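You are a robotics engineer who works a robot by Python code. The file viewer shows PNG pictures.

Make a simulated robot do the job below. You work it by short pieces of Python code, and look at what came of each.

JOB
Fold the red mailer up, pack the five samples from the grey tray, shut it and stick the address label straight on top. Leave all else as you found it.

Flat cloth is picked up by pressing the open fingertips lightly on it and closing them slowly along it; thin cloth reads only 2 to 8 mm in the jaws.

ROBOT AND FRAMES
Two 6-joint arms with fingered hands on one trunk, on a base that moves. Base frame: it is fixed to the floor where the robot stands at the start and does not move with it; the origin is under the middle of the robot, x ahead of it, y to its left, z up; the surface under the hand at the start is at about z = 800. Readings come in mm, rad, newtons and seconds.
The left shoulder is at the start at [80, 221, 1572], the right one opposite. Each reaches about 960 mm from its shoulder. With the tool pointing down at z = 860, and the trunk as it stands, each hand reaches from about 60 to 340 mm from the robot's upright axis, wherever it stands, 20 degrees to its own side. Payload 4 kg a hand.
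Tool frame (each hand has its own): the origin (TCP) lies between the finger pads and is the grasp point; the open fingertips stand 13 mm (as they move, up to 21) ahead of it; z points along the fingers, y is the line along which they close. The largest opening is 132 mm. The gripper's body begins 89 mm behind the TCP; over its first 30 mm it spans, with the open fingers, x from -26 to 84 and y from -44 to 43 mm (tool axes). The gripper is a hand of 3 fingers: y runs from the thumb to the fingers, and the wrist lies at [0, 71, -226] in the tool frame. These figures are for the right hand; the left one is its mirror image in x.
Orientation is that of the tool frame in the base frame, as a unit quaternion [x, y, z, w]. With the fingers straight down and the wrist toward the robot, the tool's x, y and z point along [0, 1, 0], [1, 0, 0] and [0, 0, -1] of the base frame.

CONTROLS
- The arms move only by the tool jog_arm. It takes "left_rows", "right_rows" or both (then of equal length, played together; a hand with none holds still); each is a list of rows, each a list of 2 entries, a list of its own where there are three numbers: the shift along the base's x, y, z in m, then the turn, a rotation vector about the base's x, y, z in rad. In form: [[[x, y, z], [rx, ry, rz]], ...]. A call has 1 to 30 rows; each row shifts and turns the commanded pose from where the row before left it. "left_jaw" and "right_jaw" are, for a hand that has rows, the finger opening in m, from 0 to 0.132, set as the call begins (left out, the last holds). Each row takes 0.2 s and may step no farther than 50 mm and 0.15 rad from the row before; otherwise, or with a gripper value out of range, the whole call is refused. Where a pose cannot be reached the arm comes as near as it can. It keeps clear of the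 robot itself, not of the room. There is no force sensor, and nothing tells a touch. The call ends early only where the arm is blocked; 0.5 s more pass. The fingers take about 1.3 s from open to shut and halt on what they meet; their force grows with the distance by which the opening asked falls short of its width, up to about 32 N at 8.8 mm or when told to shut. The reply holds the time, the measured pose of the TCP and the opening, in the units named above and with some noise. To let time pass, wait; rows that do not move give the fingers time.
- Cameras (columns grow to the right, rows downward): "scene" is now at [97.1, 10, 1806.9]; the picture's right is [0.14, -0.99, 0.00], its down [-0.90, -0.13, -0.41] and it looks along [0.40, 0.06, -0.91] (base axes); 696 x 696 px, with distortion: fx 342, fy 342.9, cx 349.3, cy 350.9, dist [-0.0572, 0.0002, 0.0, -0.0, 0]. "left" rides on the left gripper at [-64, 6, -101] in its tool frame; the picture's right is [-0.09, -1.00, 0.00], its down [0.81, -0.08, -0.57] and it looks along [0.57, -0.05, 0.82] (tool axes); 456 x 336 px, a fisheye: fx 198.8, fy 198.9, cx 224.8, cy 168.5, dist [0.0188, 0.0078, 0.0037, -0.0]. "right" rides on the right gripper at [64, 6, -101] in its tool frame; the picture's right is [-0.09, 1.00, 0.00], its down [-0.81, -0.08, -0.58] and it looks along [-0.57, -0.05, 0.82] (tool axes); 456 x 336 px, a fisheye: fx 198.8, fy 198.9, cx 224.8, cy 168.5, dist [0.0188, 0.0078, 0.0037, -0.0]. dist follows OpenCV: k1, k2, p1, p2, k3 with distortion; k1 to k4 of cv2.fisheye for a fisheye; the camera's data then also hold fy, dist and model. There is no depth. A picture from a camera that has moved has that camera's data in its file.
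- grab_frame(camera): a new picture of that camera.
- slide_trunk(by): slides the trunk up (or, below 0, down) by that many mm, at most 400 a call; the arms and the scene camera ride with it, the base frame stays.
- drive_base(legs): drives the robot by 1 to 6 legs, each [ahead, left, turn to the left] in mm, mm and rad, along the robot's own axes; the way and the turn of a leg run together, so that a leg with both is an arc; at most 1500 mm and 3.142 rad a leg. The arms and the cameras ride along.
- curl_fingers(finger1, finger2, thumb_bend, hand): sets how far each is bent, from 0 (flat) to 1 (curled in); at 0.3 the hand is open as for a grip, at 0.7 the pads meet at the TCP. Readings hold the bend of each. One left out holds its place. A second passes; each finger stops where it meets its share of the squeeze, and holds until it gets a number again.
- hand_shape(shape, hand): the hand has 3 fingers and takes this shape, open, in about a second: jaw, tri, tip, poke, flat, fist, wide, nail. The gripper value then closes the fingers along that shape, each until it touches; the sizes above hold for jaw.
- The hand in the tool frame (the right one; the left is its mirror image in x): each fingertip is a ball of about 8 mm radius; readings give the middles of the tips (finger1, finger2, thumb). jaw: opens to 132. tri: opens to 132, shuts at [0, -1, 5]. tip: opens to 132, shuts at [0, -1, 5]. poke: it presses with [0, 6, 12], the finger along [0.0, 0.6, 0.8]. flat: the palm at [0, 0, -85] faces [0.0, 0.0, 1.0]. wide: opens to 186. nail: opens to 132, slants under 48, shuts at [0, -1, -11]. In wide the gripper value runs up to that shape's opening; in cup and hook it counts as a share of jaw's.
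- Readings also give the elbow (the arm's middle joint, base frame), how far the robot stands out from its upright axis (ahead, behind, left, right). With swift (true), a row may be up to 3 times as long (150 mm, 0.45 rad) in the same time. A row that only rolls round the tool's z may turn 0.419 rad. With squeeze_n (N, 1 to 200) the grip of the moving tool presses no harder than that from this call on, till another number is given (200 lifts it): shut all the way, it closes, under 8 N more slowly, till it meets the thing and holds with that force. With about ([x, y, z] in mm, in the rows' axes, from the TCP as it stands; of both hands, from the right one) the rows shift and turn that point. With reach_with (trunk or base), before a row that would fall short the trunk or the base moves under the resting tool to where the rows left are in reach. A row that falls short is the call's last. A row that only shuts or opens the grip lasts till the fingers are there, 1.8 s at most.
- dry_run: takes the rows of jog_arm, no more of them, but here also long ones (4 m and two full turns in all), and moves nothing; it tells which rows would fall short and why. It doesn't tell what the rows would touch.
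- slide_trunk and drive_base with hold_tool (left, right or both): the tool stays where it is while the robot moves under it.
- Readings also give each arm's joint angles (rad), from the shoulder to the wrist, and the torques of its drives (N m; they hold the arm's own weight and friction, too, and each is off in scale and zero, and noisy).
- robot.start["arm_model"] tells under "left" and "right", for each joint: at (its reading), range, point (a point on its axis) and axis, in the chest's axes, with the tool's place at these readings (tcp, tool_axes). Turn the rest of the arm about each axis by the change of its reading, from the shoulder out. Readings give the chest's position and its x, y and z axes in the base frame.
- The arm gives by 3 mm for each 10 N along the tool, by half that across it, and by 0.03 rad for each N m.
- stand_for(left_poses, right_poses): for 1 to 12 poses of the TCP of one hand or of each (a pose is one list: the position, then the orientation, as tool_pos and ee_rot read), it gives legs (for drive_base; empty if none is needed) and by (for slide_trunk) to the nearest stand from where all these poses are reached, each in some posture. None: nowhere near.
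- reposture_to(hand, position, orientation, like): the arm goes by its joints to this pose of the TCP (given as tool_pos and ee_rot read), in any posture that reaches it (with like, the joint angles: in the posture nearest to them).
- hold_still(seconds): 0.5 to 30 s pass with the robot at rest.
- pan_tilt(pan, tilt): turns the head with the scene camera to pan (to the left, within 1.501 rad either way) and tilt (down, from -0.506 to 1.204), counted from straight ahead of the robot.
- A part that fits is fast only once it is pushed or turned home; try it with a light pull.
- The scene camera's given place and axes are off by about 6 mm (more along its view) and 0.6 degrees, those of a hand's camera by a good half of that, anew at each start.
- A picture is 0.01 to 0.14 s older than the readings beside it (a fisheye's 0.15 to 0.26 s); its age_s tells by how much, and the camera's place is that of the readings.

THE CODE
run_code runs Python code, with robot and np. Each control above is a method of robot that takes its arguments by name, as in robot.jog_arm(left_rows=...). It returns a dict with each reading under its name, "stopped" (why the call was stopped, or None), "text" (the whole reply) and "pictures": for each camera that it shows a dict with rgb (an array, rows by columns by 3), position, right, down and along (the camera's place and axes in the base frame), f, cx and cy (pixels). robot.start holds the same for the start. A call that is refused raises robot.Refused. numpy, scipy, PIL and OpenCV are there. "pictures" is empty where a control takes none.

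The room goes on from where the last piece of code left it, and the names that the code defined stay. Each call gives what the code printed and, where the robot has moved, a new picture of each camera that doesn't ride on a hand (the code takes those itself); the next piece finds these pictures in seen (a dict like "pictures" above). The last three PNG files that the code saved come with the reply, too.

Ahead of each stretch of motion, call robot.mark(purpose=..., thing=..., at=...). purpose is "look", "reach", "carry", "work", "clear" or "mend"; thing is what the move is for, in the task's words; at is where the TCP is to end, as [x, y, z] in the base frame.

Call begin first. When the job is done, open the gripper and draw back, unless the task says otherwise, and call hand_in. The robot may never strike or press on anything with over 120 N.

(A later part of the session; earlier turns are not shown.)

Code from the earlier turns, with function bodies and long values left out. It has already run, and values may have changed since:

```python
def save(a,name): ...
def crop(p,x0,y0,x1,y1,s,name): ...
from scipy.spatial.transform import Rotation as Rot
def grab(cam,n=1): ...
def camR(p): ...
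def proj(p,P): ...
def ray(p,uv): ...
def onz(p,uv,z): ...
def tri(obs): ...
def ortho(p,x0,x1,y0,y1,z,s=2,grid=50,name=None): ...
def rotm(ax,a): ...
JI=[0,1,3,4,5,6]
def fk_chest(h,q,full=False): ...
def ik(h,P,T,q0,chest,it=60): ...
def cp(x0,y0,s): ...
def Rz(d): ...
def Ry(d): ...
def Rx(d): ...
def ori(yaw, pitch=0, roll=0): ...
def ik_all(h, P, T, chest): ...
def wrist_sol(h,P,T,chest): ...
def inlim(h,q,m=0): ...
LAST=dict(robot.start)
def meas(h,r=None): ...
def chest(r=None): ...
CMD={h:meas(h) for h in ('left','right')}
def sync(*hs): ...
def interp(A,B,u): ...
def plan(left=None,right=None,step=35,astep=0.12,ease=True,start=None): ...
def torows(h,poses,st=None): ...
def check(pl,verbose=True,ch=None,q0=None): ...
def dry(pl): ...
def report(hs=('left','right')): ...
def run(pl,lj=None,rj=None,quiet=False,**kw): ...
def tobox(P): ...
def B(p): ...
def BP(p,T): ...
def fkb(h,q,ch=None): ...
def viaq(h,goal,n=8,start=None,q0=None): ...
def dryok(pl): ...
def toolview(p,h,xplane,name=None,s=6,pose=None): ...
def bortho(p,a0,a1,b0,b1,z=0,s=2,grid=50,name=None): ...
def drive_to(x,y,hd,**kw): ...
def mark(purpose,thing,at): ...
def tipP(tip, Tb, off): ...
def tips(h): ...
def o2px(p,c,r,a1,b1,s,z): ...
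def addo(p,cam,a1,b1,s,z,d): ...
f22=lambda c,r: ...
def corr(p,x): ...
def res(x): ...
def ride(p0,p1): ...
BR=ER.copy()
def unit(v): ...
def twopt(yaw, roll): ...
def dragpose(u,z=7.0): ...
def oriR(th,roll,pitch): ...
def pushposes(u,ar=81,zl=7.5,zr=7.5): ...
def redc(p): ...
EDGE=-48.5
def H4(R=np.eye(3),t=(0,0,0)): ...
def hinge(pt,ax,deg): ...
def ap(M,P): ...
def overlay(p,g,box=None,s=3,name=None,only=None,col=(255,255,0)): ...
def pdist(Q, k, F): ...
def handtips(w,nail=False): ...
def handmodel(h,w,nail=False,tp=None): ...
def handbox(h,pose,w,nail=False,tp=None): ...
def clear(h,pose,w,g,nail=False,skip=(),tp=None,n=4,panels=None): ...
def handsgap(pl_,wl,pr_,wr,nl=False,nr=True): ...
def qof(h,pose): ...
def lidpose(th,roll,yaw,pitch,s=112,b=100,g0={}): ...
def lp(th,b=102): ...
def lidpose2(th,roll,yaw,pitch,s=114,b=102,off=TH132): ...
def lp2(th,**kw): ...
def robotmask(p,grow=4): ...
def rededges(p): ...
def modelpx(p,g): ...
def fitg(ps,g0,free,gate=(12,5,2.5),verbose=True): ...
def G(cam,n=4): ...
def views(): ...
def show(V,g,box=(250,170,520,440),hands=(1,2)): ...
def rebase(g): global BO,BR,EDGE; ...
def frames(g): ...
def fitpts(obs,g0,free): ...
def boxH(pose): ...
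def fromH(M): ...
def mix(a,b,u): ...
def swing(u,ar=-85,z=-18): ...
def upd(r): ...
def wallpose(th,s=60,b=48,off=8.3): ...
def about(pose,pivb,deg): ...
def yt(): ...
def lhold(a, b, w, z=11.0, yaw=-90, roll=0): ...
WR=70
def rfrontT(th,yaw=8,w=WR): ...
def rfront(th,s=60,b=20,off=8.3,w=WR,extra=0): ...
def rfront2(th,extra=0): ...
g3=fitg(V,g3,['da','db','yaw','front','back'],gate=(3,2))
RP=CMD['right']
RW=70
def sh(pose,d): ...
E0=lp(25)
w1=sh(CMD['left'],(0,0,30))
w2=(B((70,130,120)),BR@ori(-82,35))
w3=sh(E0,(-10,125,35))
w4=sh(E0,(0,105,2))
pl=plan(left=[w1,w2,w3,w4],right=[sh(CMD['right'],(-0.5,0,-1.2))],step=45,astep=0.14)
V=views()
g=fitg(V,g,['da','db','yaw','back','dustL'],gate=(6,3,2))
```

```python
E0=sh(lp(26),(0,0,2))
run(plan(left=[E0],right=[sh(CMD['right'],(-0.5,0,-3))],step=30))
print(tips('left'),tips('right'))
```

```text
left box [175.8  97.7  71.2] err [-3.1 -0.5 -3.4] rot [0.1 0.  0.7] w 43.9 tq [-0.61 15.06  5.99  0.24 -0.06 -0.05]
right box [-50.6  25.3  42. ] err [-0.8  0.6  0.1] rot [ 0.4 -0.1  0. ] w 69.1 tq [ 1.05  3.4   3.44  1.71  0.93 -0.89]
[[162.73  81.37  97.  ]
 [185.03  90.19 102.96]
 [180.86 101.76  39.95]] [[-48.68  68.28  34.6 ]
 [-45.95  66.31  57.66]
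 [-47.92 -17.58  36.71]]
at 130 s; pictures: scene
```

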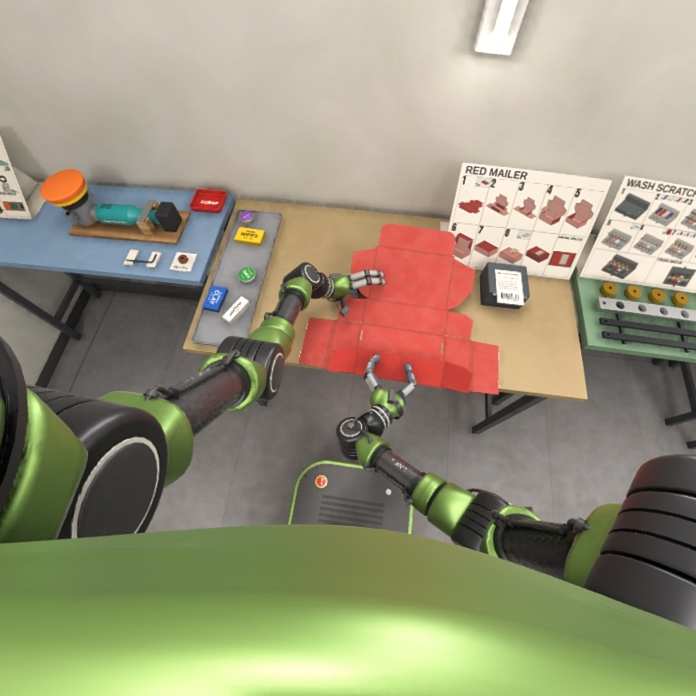

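```python
V=views(); g=fitg(V[:1],g,['da','db','yaw'],gate=(6,3,2)); 
for f in (142,146,150): print(f,clear('right',meas('right'),WR,{**g,'front':f},n=2,tp=np.array(LAST['right_fingertips'])))
g=fitg(V[2:],{**g,'front':146,'efL':-30,'efR':-30},['front','efL','efR'],gate=(8,4,2));show(V,g)
```

```text
{'da': -1.0, 'db': -0.1, 'yaw': 0.1} n [462] of [580] rms 0.39
142 [('front/f1tip', -3.4), ('base/f1tip', 23.6)]
146 [('front/f1tip', -0.2), ('base/f1tip', 23.6)]
150 [('front/f1tip', 2.9), ('base/f1tip', 23.6)]
{'front': 144.4, 'efL': -26.1, 'efR': -26.0} n [577] of [590] rms 0.42
at 130 s; pictures: a.png, b.png
```

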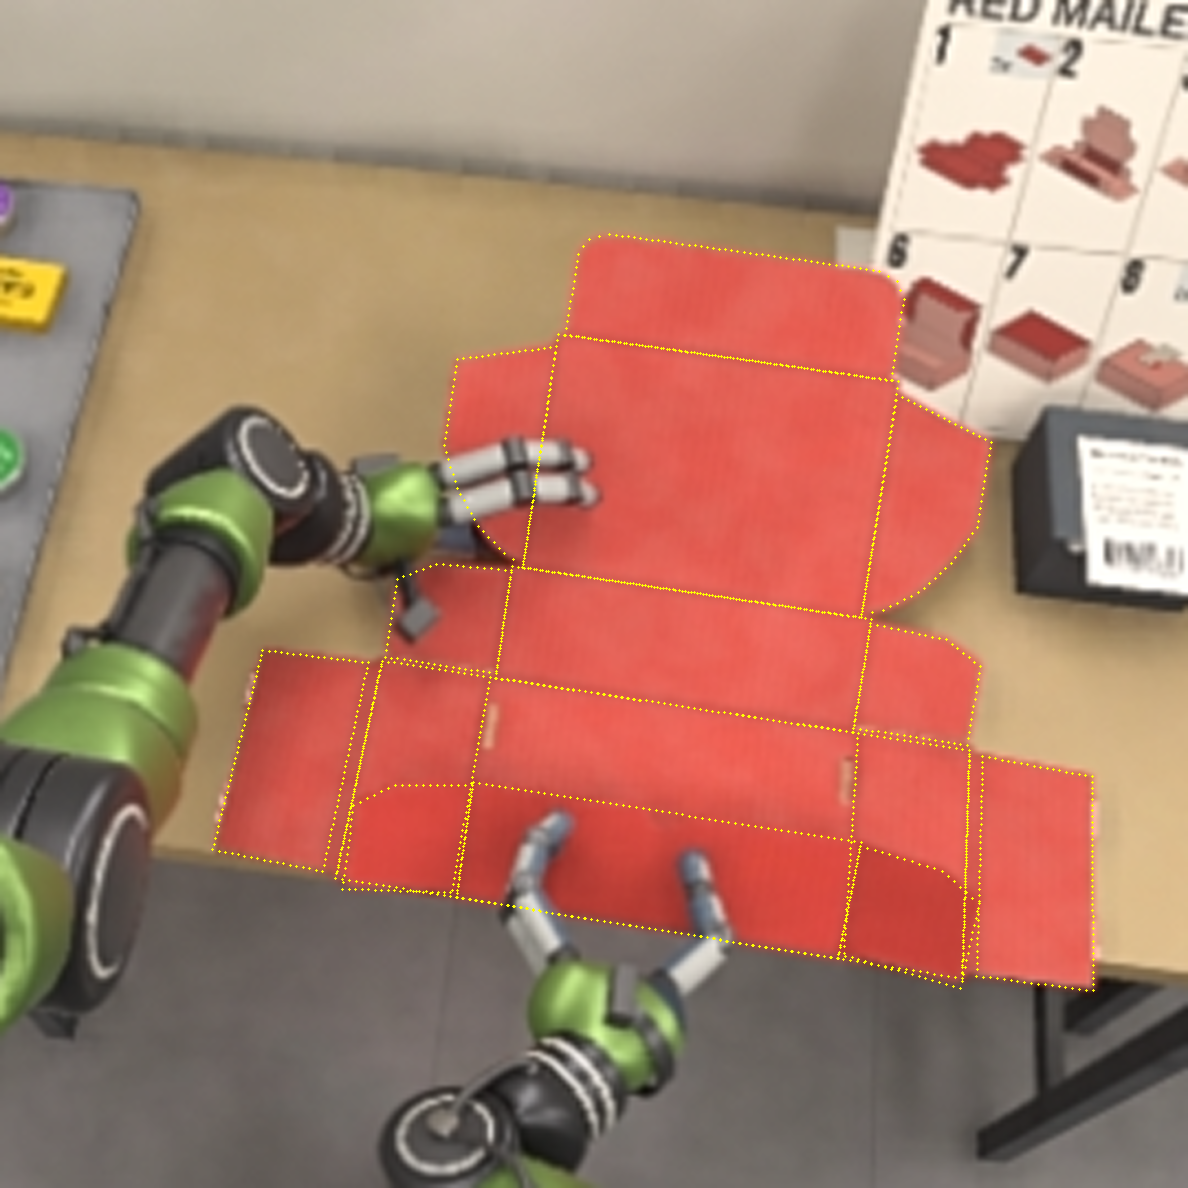

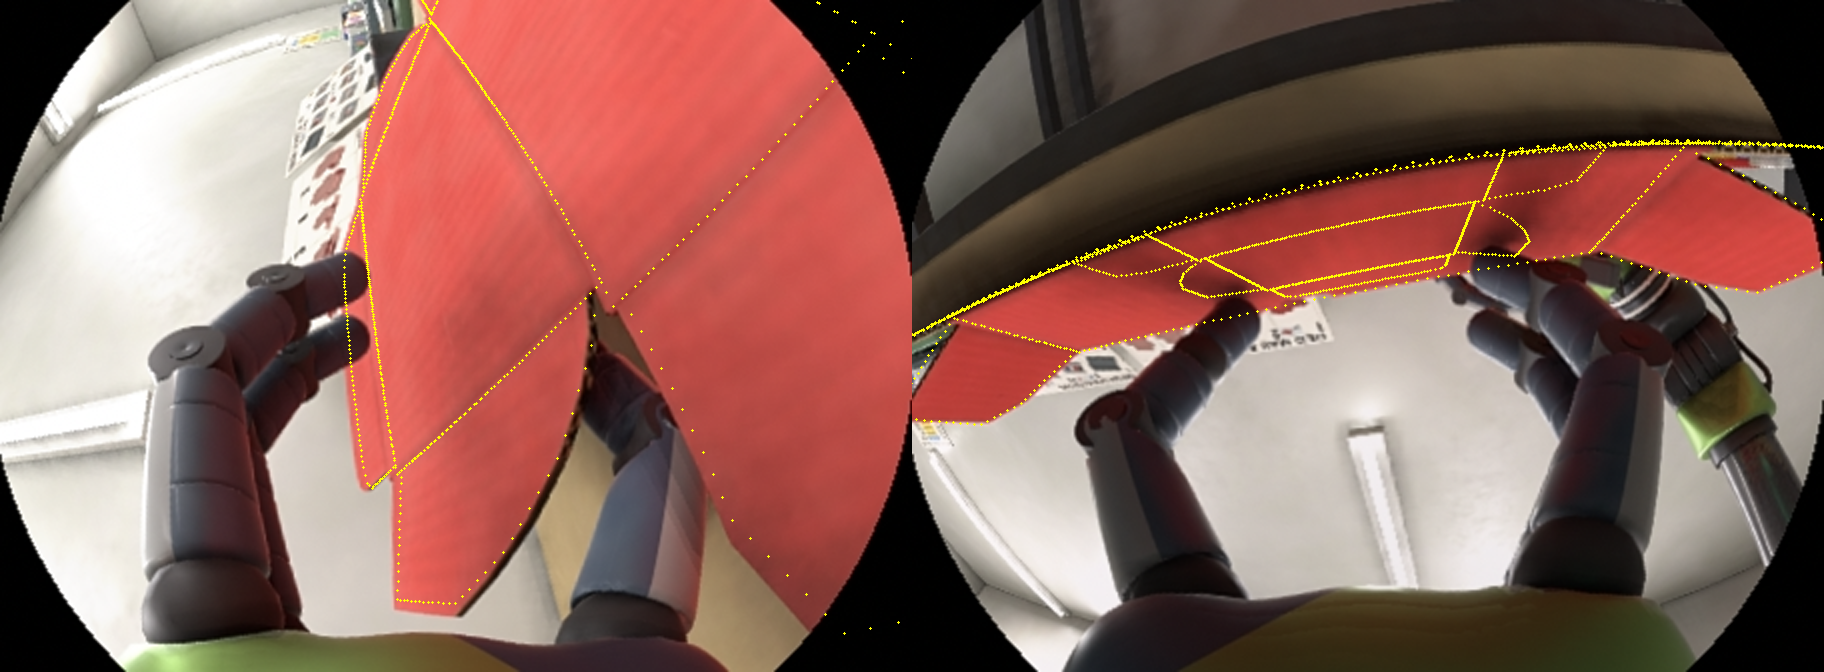

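```python
mark('work','fold the back wall of the red mailer',lp2(140)[0])
run(plan(left=[sh(lp(t),(1,0,2)) for t in (33,40,50,60,70,80)],right=[sh(CMD['right'],(0,0,-2))],step=20))
V=views(); g=fitg(V[:1],{**g,'back':78},['da','db','yaw','back'],gate=(10,4,2)); show(V,g); print(tips('left'))
```

```text
left box [ 85.  106.1 128.1] err [-2.2 -0.1 -5.4] rot [-0.2  0.1  0.2] w 45.0 tq [-0.91 12.78  6.48  0.68 -0.59  0.04]
right box [-49.7  25.5  40.1] err [0.2 0.8 0.2] rot [ 0.7 -0.2  0.2] w 68.7 tq [ 0.88  2.89  2.9   2.08  1.08 -1.13]
{'da': -0.4, 'db': -0.2, 'yaw': 0.2, 'back': 80.7} n [462] of [554] rms 0.56
[[ 54.64 100.71 140.41]
 [ 71.24 101.15 158.72]
 [107.94 102.54 106.05]]
at 132 s; pictures: scene, a.png, b.png
```

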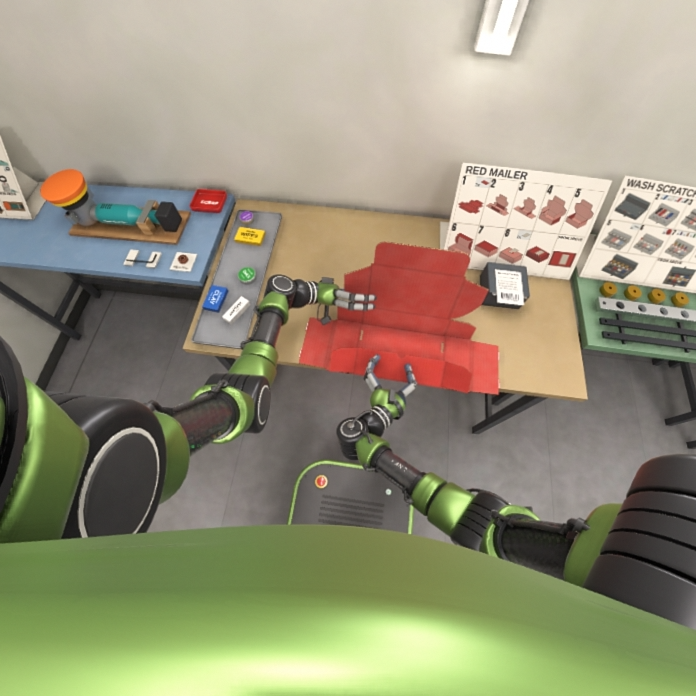

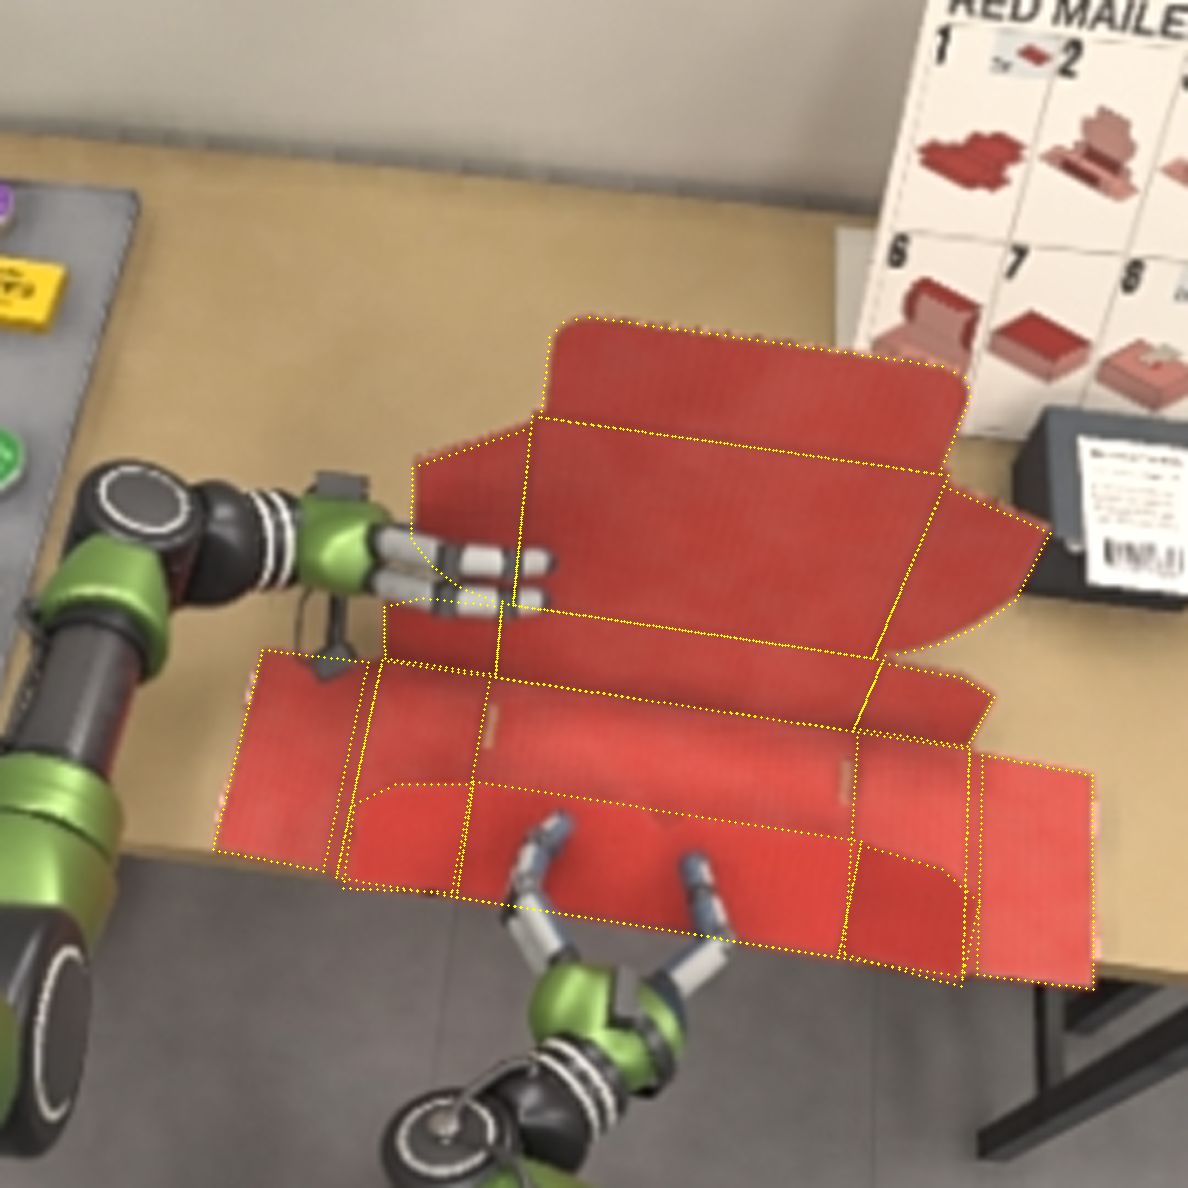

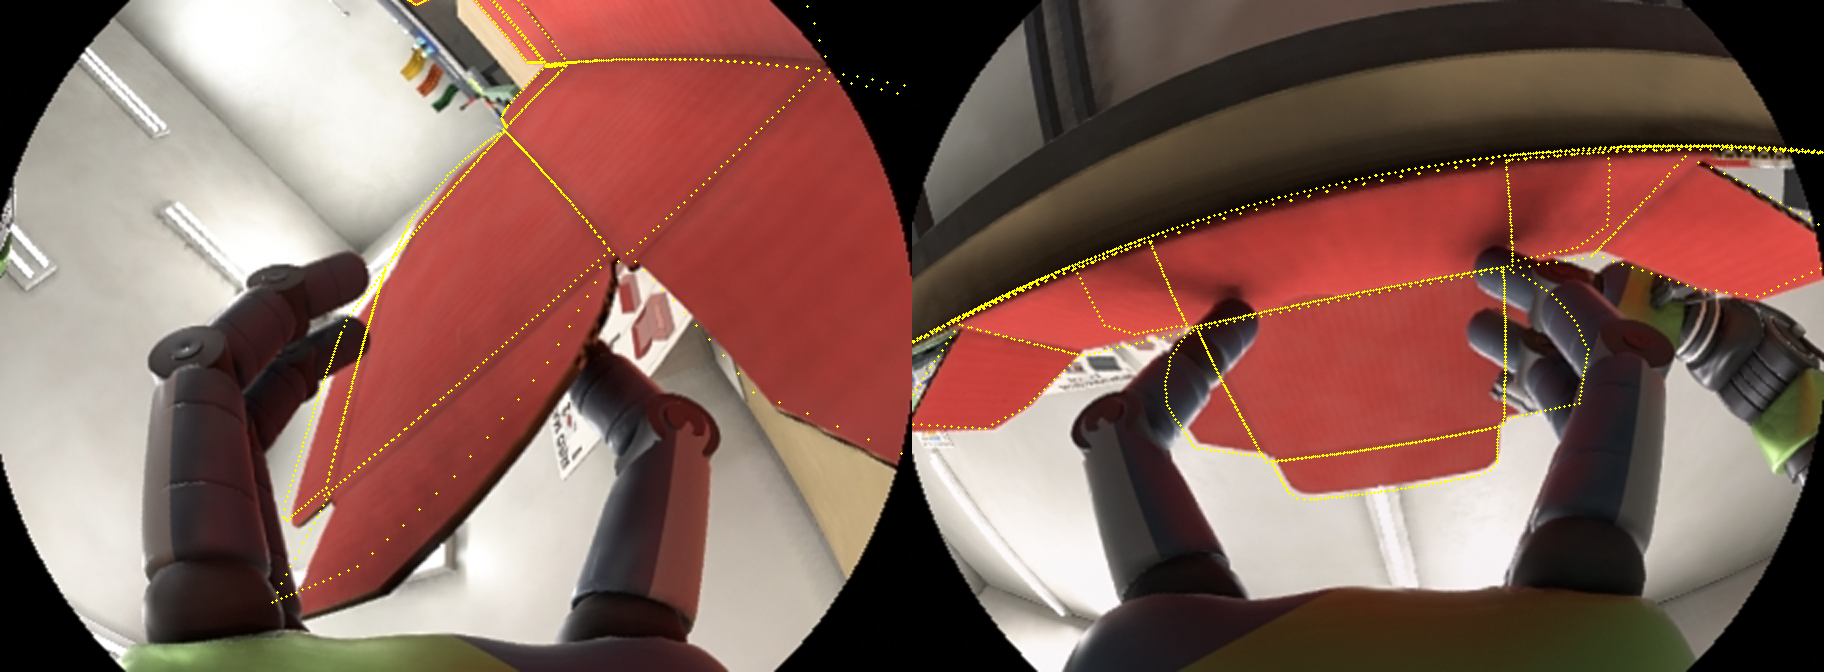

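```python
g=fitg(V[1:2],{**g,'back':79,'dustL':15},['back','dustL'],gate=(10,4,2))
def lpo(th,u,w):
    A=lp(80); Bp=lp2(th); T=interp(A,Bp,u)[1]
    F=frames({'back':th}); tip=ap(F['lid'],(80+112+2*u,102,-8.5))
    return sh(tipP(tip,BR.T@T,(0.4,-8.7-w/2,4.1)),(1,0,3))
rows=[lpo(80+1*k,k/5,min(132,45+19*k)) for k in range(1,6)]+[lpo(86,1,132)]
ws=[min(132,45+19*k) for k in range(1,6)]+[132]
for k,(r_,w) in enumerate(zip(rows,ws)): print(clear('left',r_,w,{**g,'back':81+k},n=3),np.linalg.norm(r_[0]-([CMD['left']]+rows)[k][0]).round(),Rot.from_matrix(r_[1]@([CMD['left']]+rows)[k][1].T).magnitude().round(2))
rest=plan(left=[sh(lp2(t),(1,0,3)) for t in (92,96,100,104,107,114)],step=22,start={'left':rows[-1]},ease=False)
for t in (92,96,100,104,107,114): print(t,clear('left',sh(lp2(t),(0,0,-2)),132,{**g,'back':t},n=4,skip=('thtip',)))
pl={'left':rows+rest['left']}; check(pl); print(dryok(pl))
```

```text
{'back': 79.0, 'dustL': 14.1} n [392] of [438] rms 0.76
Traceback (most recent call last):
  File "code82", line 8, in <module>
    for k,(r_,w) in enumerate(zip(rows,ws)): print(clear('left',r_,w,{**g,'back':81+k},n=3),np.linalg.norm(r_[0]-([CMD['left']]+rows)[k][0]).round(),Rot.from_matrix(r_[1]@([CMD['left']]+rows)[k][1].T).magnitude().round(2))
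                                                                                                                                                     ^^^^^^^^^^^^^^^^^^^^^^^^^^^^^^^^^^^^^^^^^^^^^^^^^^^^^^^^^^^^^^^^^^^^^
AttributeError: 'float' object has no attribute 'round'
at 132 s; pictures: none, as the robot has not moved
```

```python
for k,(r_,w) in enumerate(zip(rows,ws)): print(clear('left',r_,w,{**g,'back':81+k},n=3),round(np.linalg.norm(r_[0]-([CMD['left']]+rows)[k][0])),round(Rot.from_matrix(r_[1]@([CMD['left']]+rows)[k][1].T).magnitude(),2))
rest=plan(left=[sh(lp2(t),(1,0,3)) for t in (92,96,100,104,107,114)],step=22,start={'left':rows[-1]},ease=False)
for t in (92,96,100,104,107,114): print(t,clear('left',sh(lp2(t),(0,0,-2)),132,{**g,'back':t},n=4,skip=('thtip',)))
pl={'left':rows+rest['left']}; check(pl); print(dryok(pl))
```

```text
[('lid/thtip', 1.5), ('dustL/thtip', 4.9), ('back/thmid', 28.1)] 12 0.05
[('lid/thtip', 1.5), ('dustL/thtip', 4.2), ('back/thmid', 29.2)] 11 0.07
[('lid/thtip', 1.5), ('dustL/thtip', 3.7), ('back/thmid', 30.9)] 12 0.08
[('lid/thtip', 1.5), ('dustL/thtip', 3.3), ('back/thtip', 32.5)] 12 0.1
[('lid/thtip', 1.5), ('dustL/thtip', 3.3), ('back/thtip', 32.9)] 9 0.1
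[('lid/thtip', 1.5), ('dustL/thtip', 3.6), ('back/thtip', 32.9)] 1 0.03
92 [('dustL/thmid', 7.3), ('lid/thmid', 7.5), ('tuck/f2tip', 26.3), ('back/thmid', 29.6)]
96 [('dustL/thmid', 7.5), ('lid/thmid', 7.7), ('tuck/f2tip', 15.2), ('back/thmid', 29.1)]
100 [('dustL/thmid', 7.6), ('lid/thmid', 7.8), ('tuck/f2tip', 17.7), ('back/thmid', 28.5)]
104 [('dustL/thmid', 7.3), ('lid/thmid', 7.5), ('tuck/f1tip', 19.4), ('back/thmid', 28.1)]
107 [('dustL/thmid', 7.2), ('lid/thmid', 7.4), ('tuck/f1tip', 27.1), ('back/thmid', 27.9)]
114 [('dustL/thmid', 7.9), ('lid/thmid', 8.1), ('back/thmid', 31.3), ('ebL/thmid', 34.0)]
left 12 rows; q end [ 0.01  0.48  0.99  0.74 -1.74 -1.95] min [ 0.01  0.32  0.48  0.74 -1.74 -2.55] max [ 0.09  0.68  1.    1.17 -1.1  -1.95] maxdq 0.26  
True
at 132 s; pictures: scene
```

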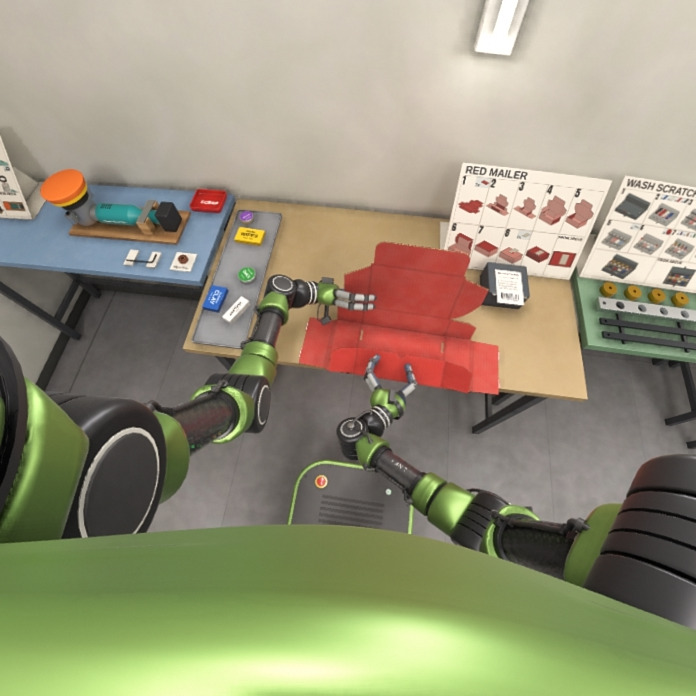

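```python
run(pl,lj=132)
V=views(); g=fitg(V[:1],{**g,'back':112},['da','db','yaw','back','lid'],gate=(10,4,2)); show(V,g); print(tips('left'))
```

```text
left box [ 36.7 102.7 186.4] err [-2.4  1.6 -1.3] rot [-0.1 -0.4  0.5] w 131.0 tq [ 0.04 15.11  6.44  0.11 -0.35 -0.19]
{'da': -0.1, 'db': -0.1, 'yaw': 0.2, 'back': 104.0, 'lid': 18.5} n [369] of [458] rms 0.37
[[ 18.25  97.62 258.15]
 [ 40.31  88.95 260.83]
 [ 41.45 103.05 112.82]]
at 135 s; pictures: scene, a.png, b.png
```

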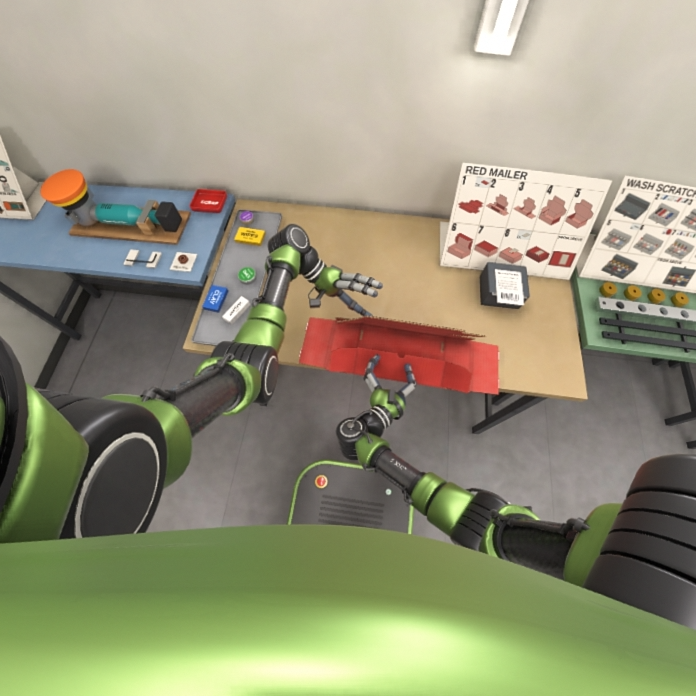

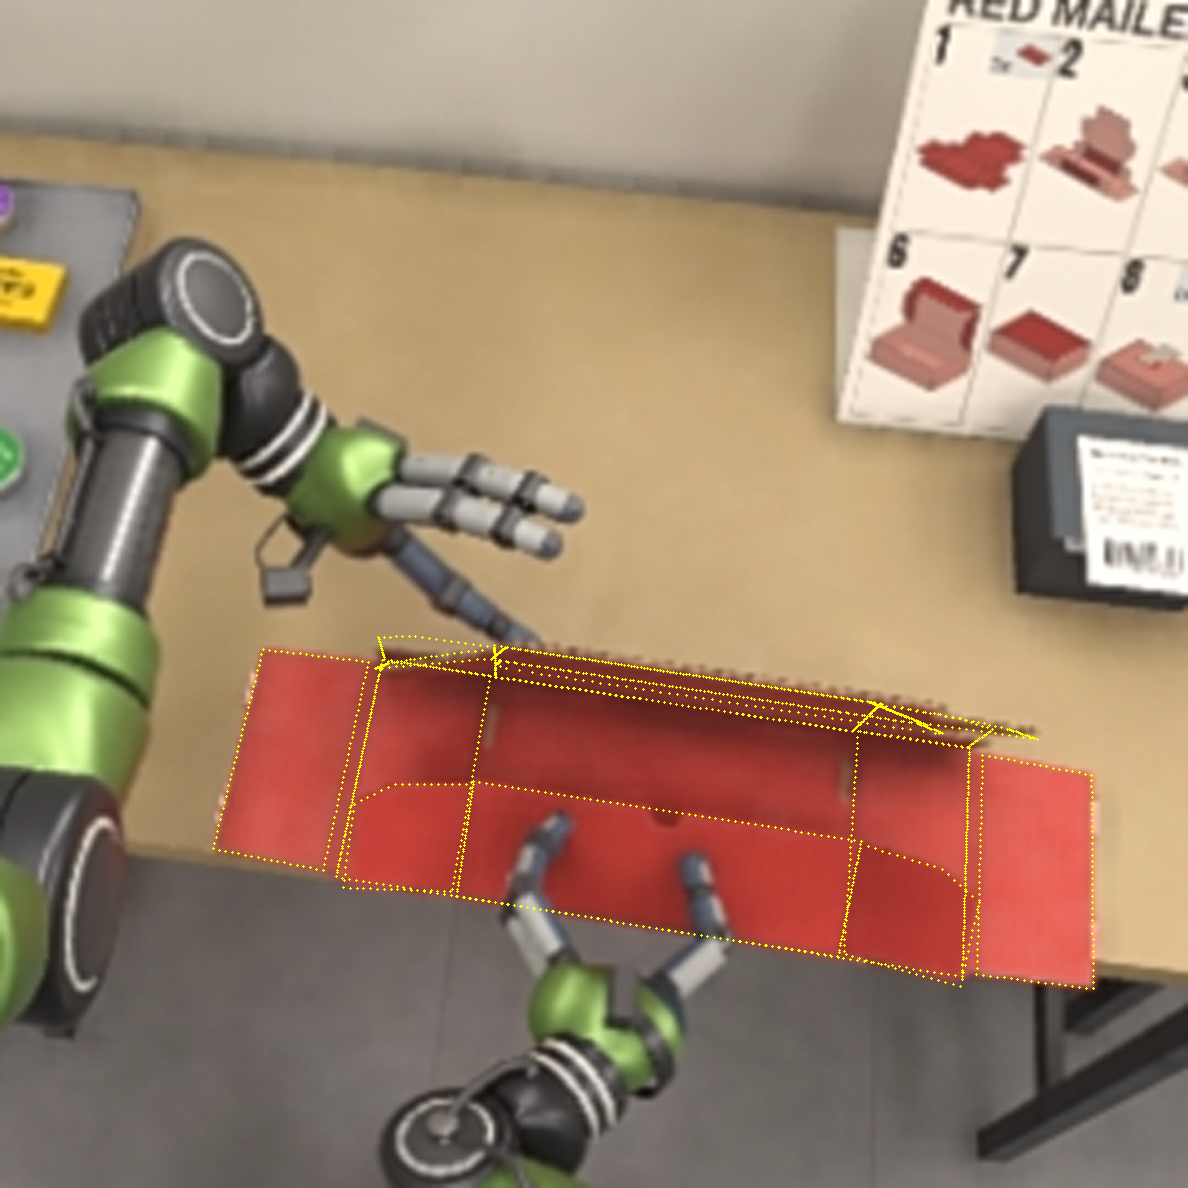

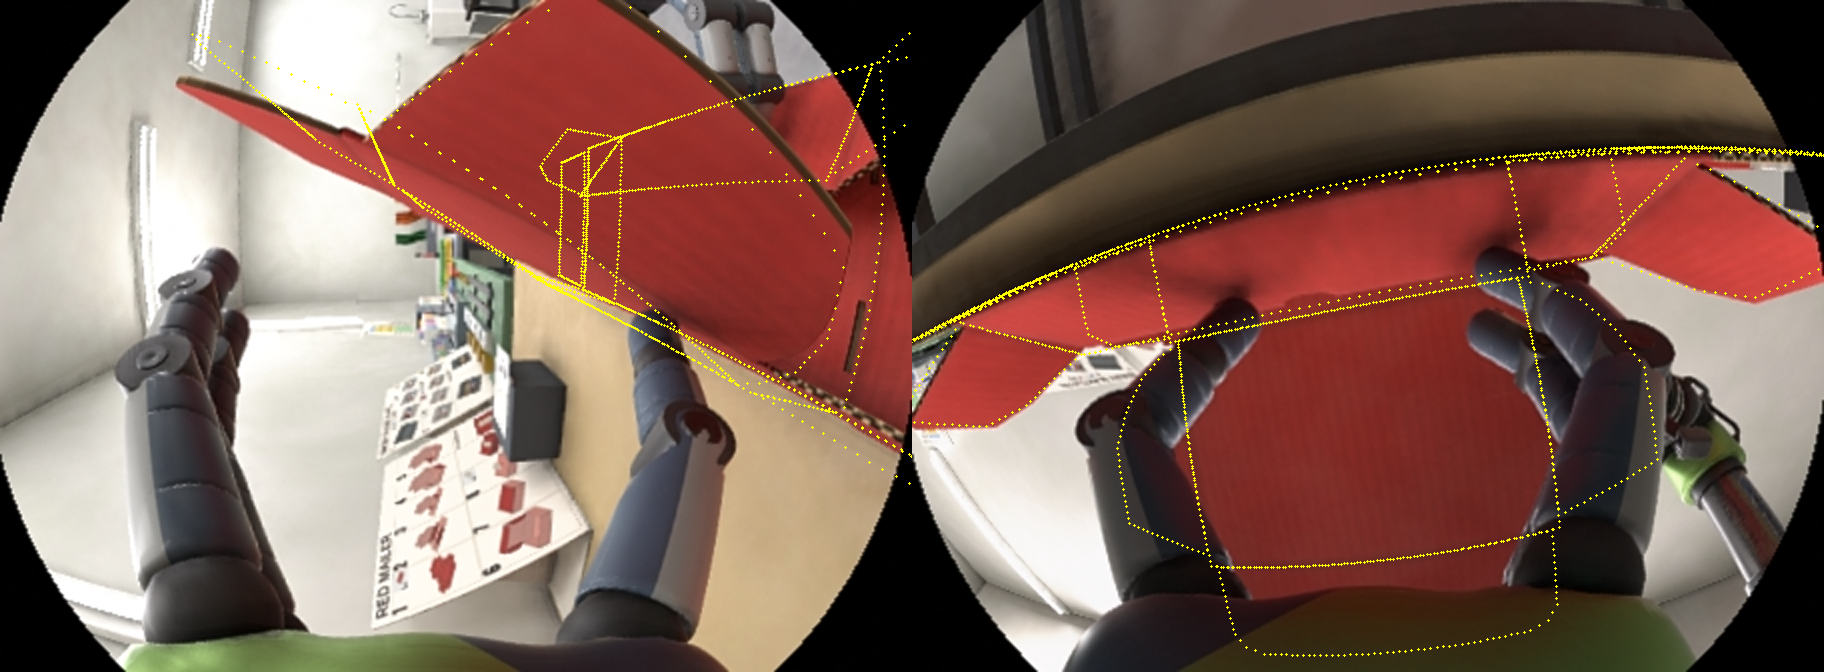

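```python
g=fitpts([(V[1],'tuck',(384,90),(89,41)),(V[1],'lid',(313.5,114),(183,69)),(V[1],'lid',(156,114),(381,184))],{**g,'back':110,'lid':8},['back','lid'])
g=fitg(V,g,['back','lid','dustL'],gate=(6,3,2)); show(V,g); print(clear('left',meas('left'),132,g,n=3))
```

```text
{'back': 109.1, 'lid': 7.8} [0.7 6.4 3.6]
{'back': 110.0, 'lid': 6.5, 'dustL': 15.2} n [369, 474, 536] of [458, 602, 603] rms 0.53
[('lid/thtip', -3.0), ('dustL/thtip', 0.4), ('back/thtip', 31.2)]
at 135 s; pictures: a.png, b.png
```

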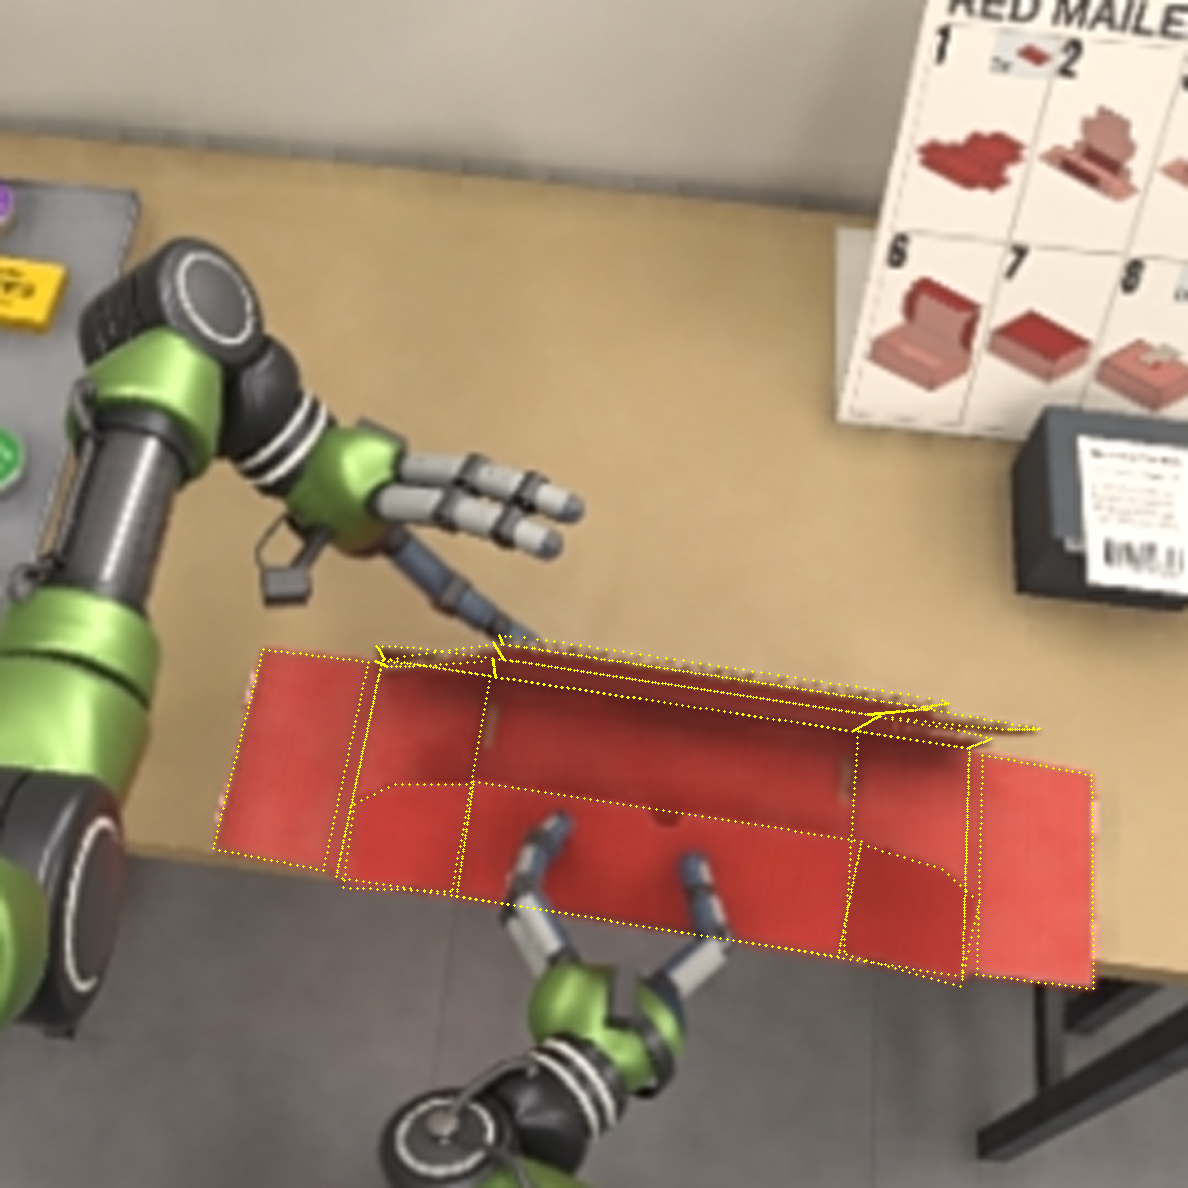

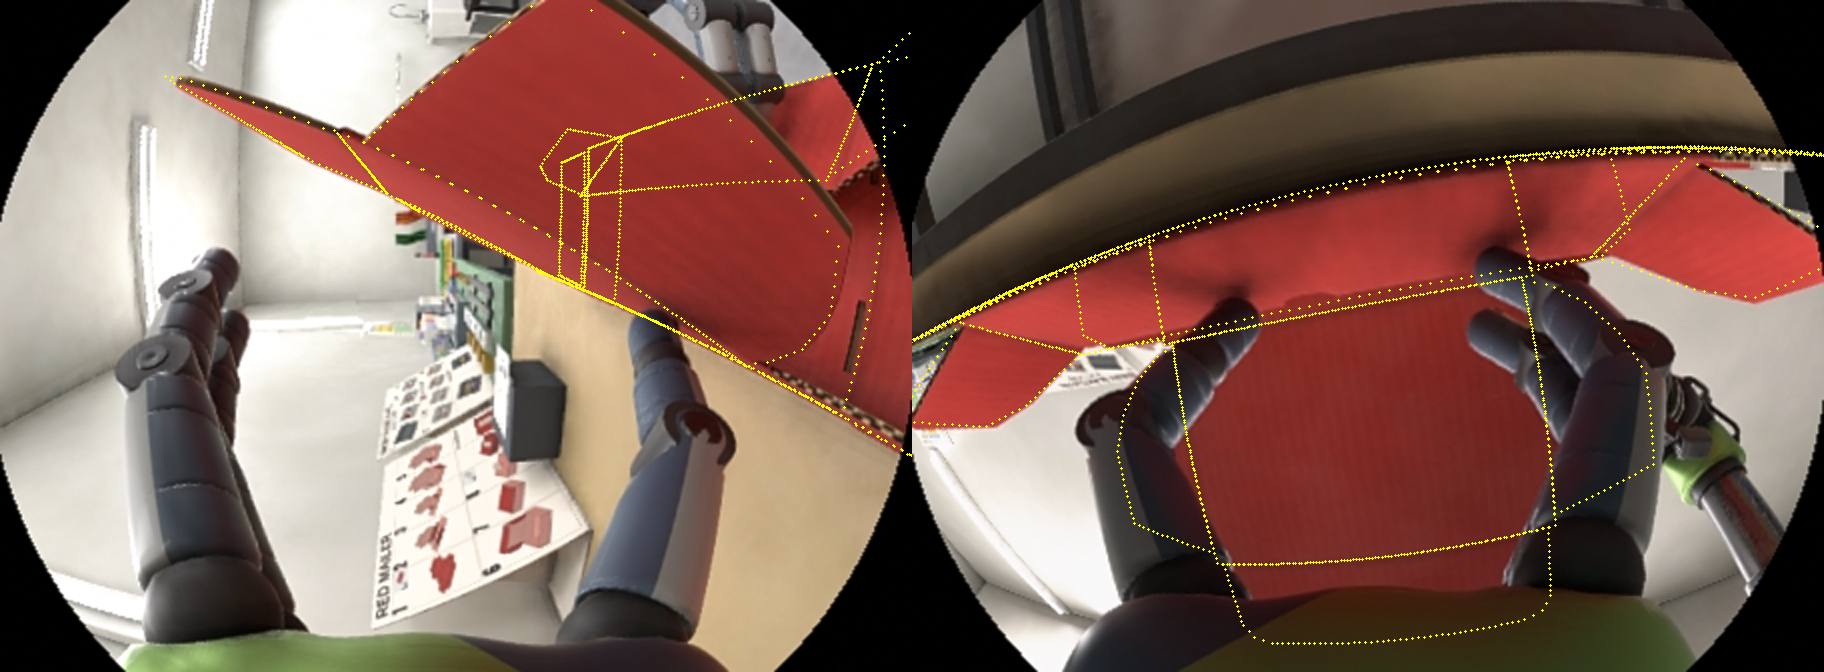

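```python
seq=[(119,104,100),(125,94,97),(131,86,95),(138,81,93),(145,79,92)]
path=[]
for t,s,b in seq:
    P_=sh(lp2(t,s=s,b=b),(1,0,1)); path.append(P_); gg={**g,'back':t-1,'lid':4,'ebL':-max(0,t-130)*1.7}
    print(t,clear('left',P_,132,gg,n=3,skip=('thtip',)),clear('right',CMD['right'],70,gg,n=1,panels=['lid','tuck','dustL','dustR'])[0],handsgap(P_,132,CMD['right'],70))
pl=plan(left=path[:4],step=15); check(pl)
if dryok(pl): run(pl)
V=views(); g=fitg(V[:1],{**g,'back':136,'lid':4},['da','db','yaw','back'],gate=(10,4,2)); g=fitg(V,g,['back','lid','ebL','ebR'],gate=(8,4,2)); show(V,g); print(tips('left')); report()
```

```text
119 [('dustL/thmid', 10.2), ('lid/thmid', 10.2), ('back/thmid', 26.7)] ('table/f1tip', 23.7) (82, 'thtip', 'f2tip')
125 [('dustL/thmid', 10.1), ('lid/thmid', 10.1), ('back/thmid', 19.9)] ('table/f1tip', 23.7) (72, 'thtip', 'f2tip')
131 [('lid/thmid', 10.2), ('dustL/thmid', 10.3), ('back/thmid', 15.0)] ('table/f1tip', 23.7) (66, 'thtip', 'f2tip')
138 [('lid/thmid', 10.5), ('dustL/thmid', 11.1), ('back/thmid', 12.8)] ('table/f1tip', 23.7) (59, 'thtip', 'f2tip')
145 [('lid/thmid', 10.9), ('dustL/thmid', 11.7), ('back/thmid', 12.4)] ('lid/f2tip', 15.2) (53, 'thtip', 'f2tip')
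left 6 rows; q end [-0.14  0.23  1.43  0.41 -1.58 -1.72] min [-0.14  0.23  1.05  0.41 -1.74 -1.93] max [ 0.    0.45  1.43  0.71 -1.58 -1.72] maxdq 0.10  
left box [ 10.5  67.3 131.5] err [ 0.1  1.6 -0.5] rot [ 0.2 -0.9  0.5] w 131.6 tq [-1.24  8.12  4.66 -0.22 -0.72 -0.19]
{'da': 0.6, 'db': 1.1, 'yaw': 0.2, 'back': 136.7} n [263] of [353] rms 0.30
{'back': 138.5, 'lid': 1.6, 'ebL': -1.8, 'ebR': -3.3} n [263, 370, 687] of [353, 370, 764] rms 0.58
[[-18.94  35.46 191.76]
 [  3.47  28.65 196.28]
 [ 27.85  94.15  63.67]]
left box [ 10.5  67.3 131.5] err [ 0.1  1.6 -0.5] rot [ 0.2 -0.9  0.5] w 131.6 tq [-1.24  8.12  4.66 -0.22 -0.72 -0.19]
right box [-50.1  25.7  39.9] err [-0.2  1.   0. ] rot [ 0.5 -0.2 -0.1] w 68.7 tq [ 2.05  1.74  4.27  1.89  0.94 -0.87]
at 137 s; pictures: scene, a.png, b.png
```

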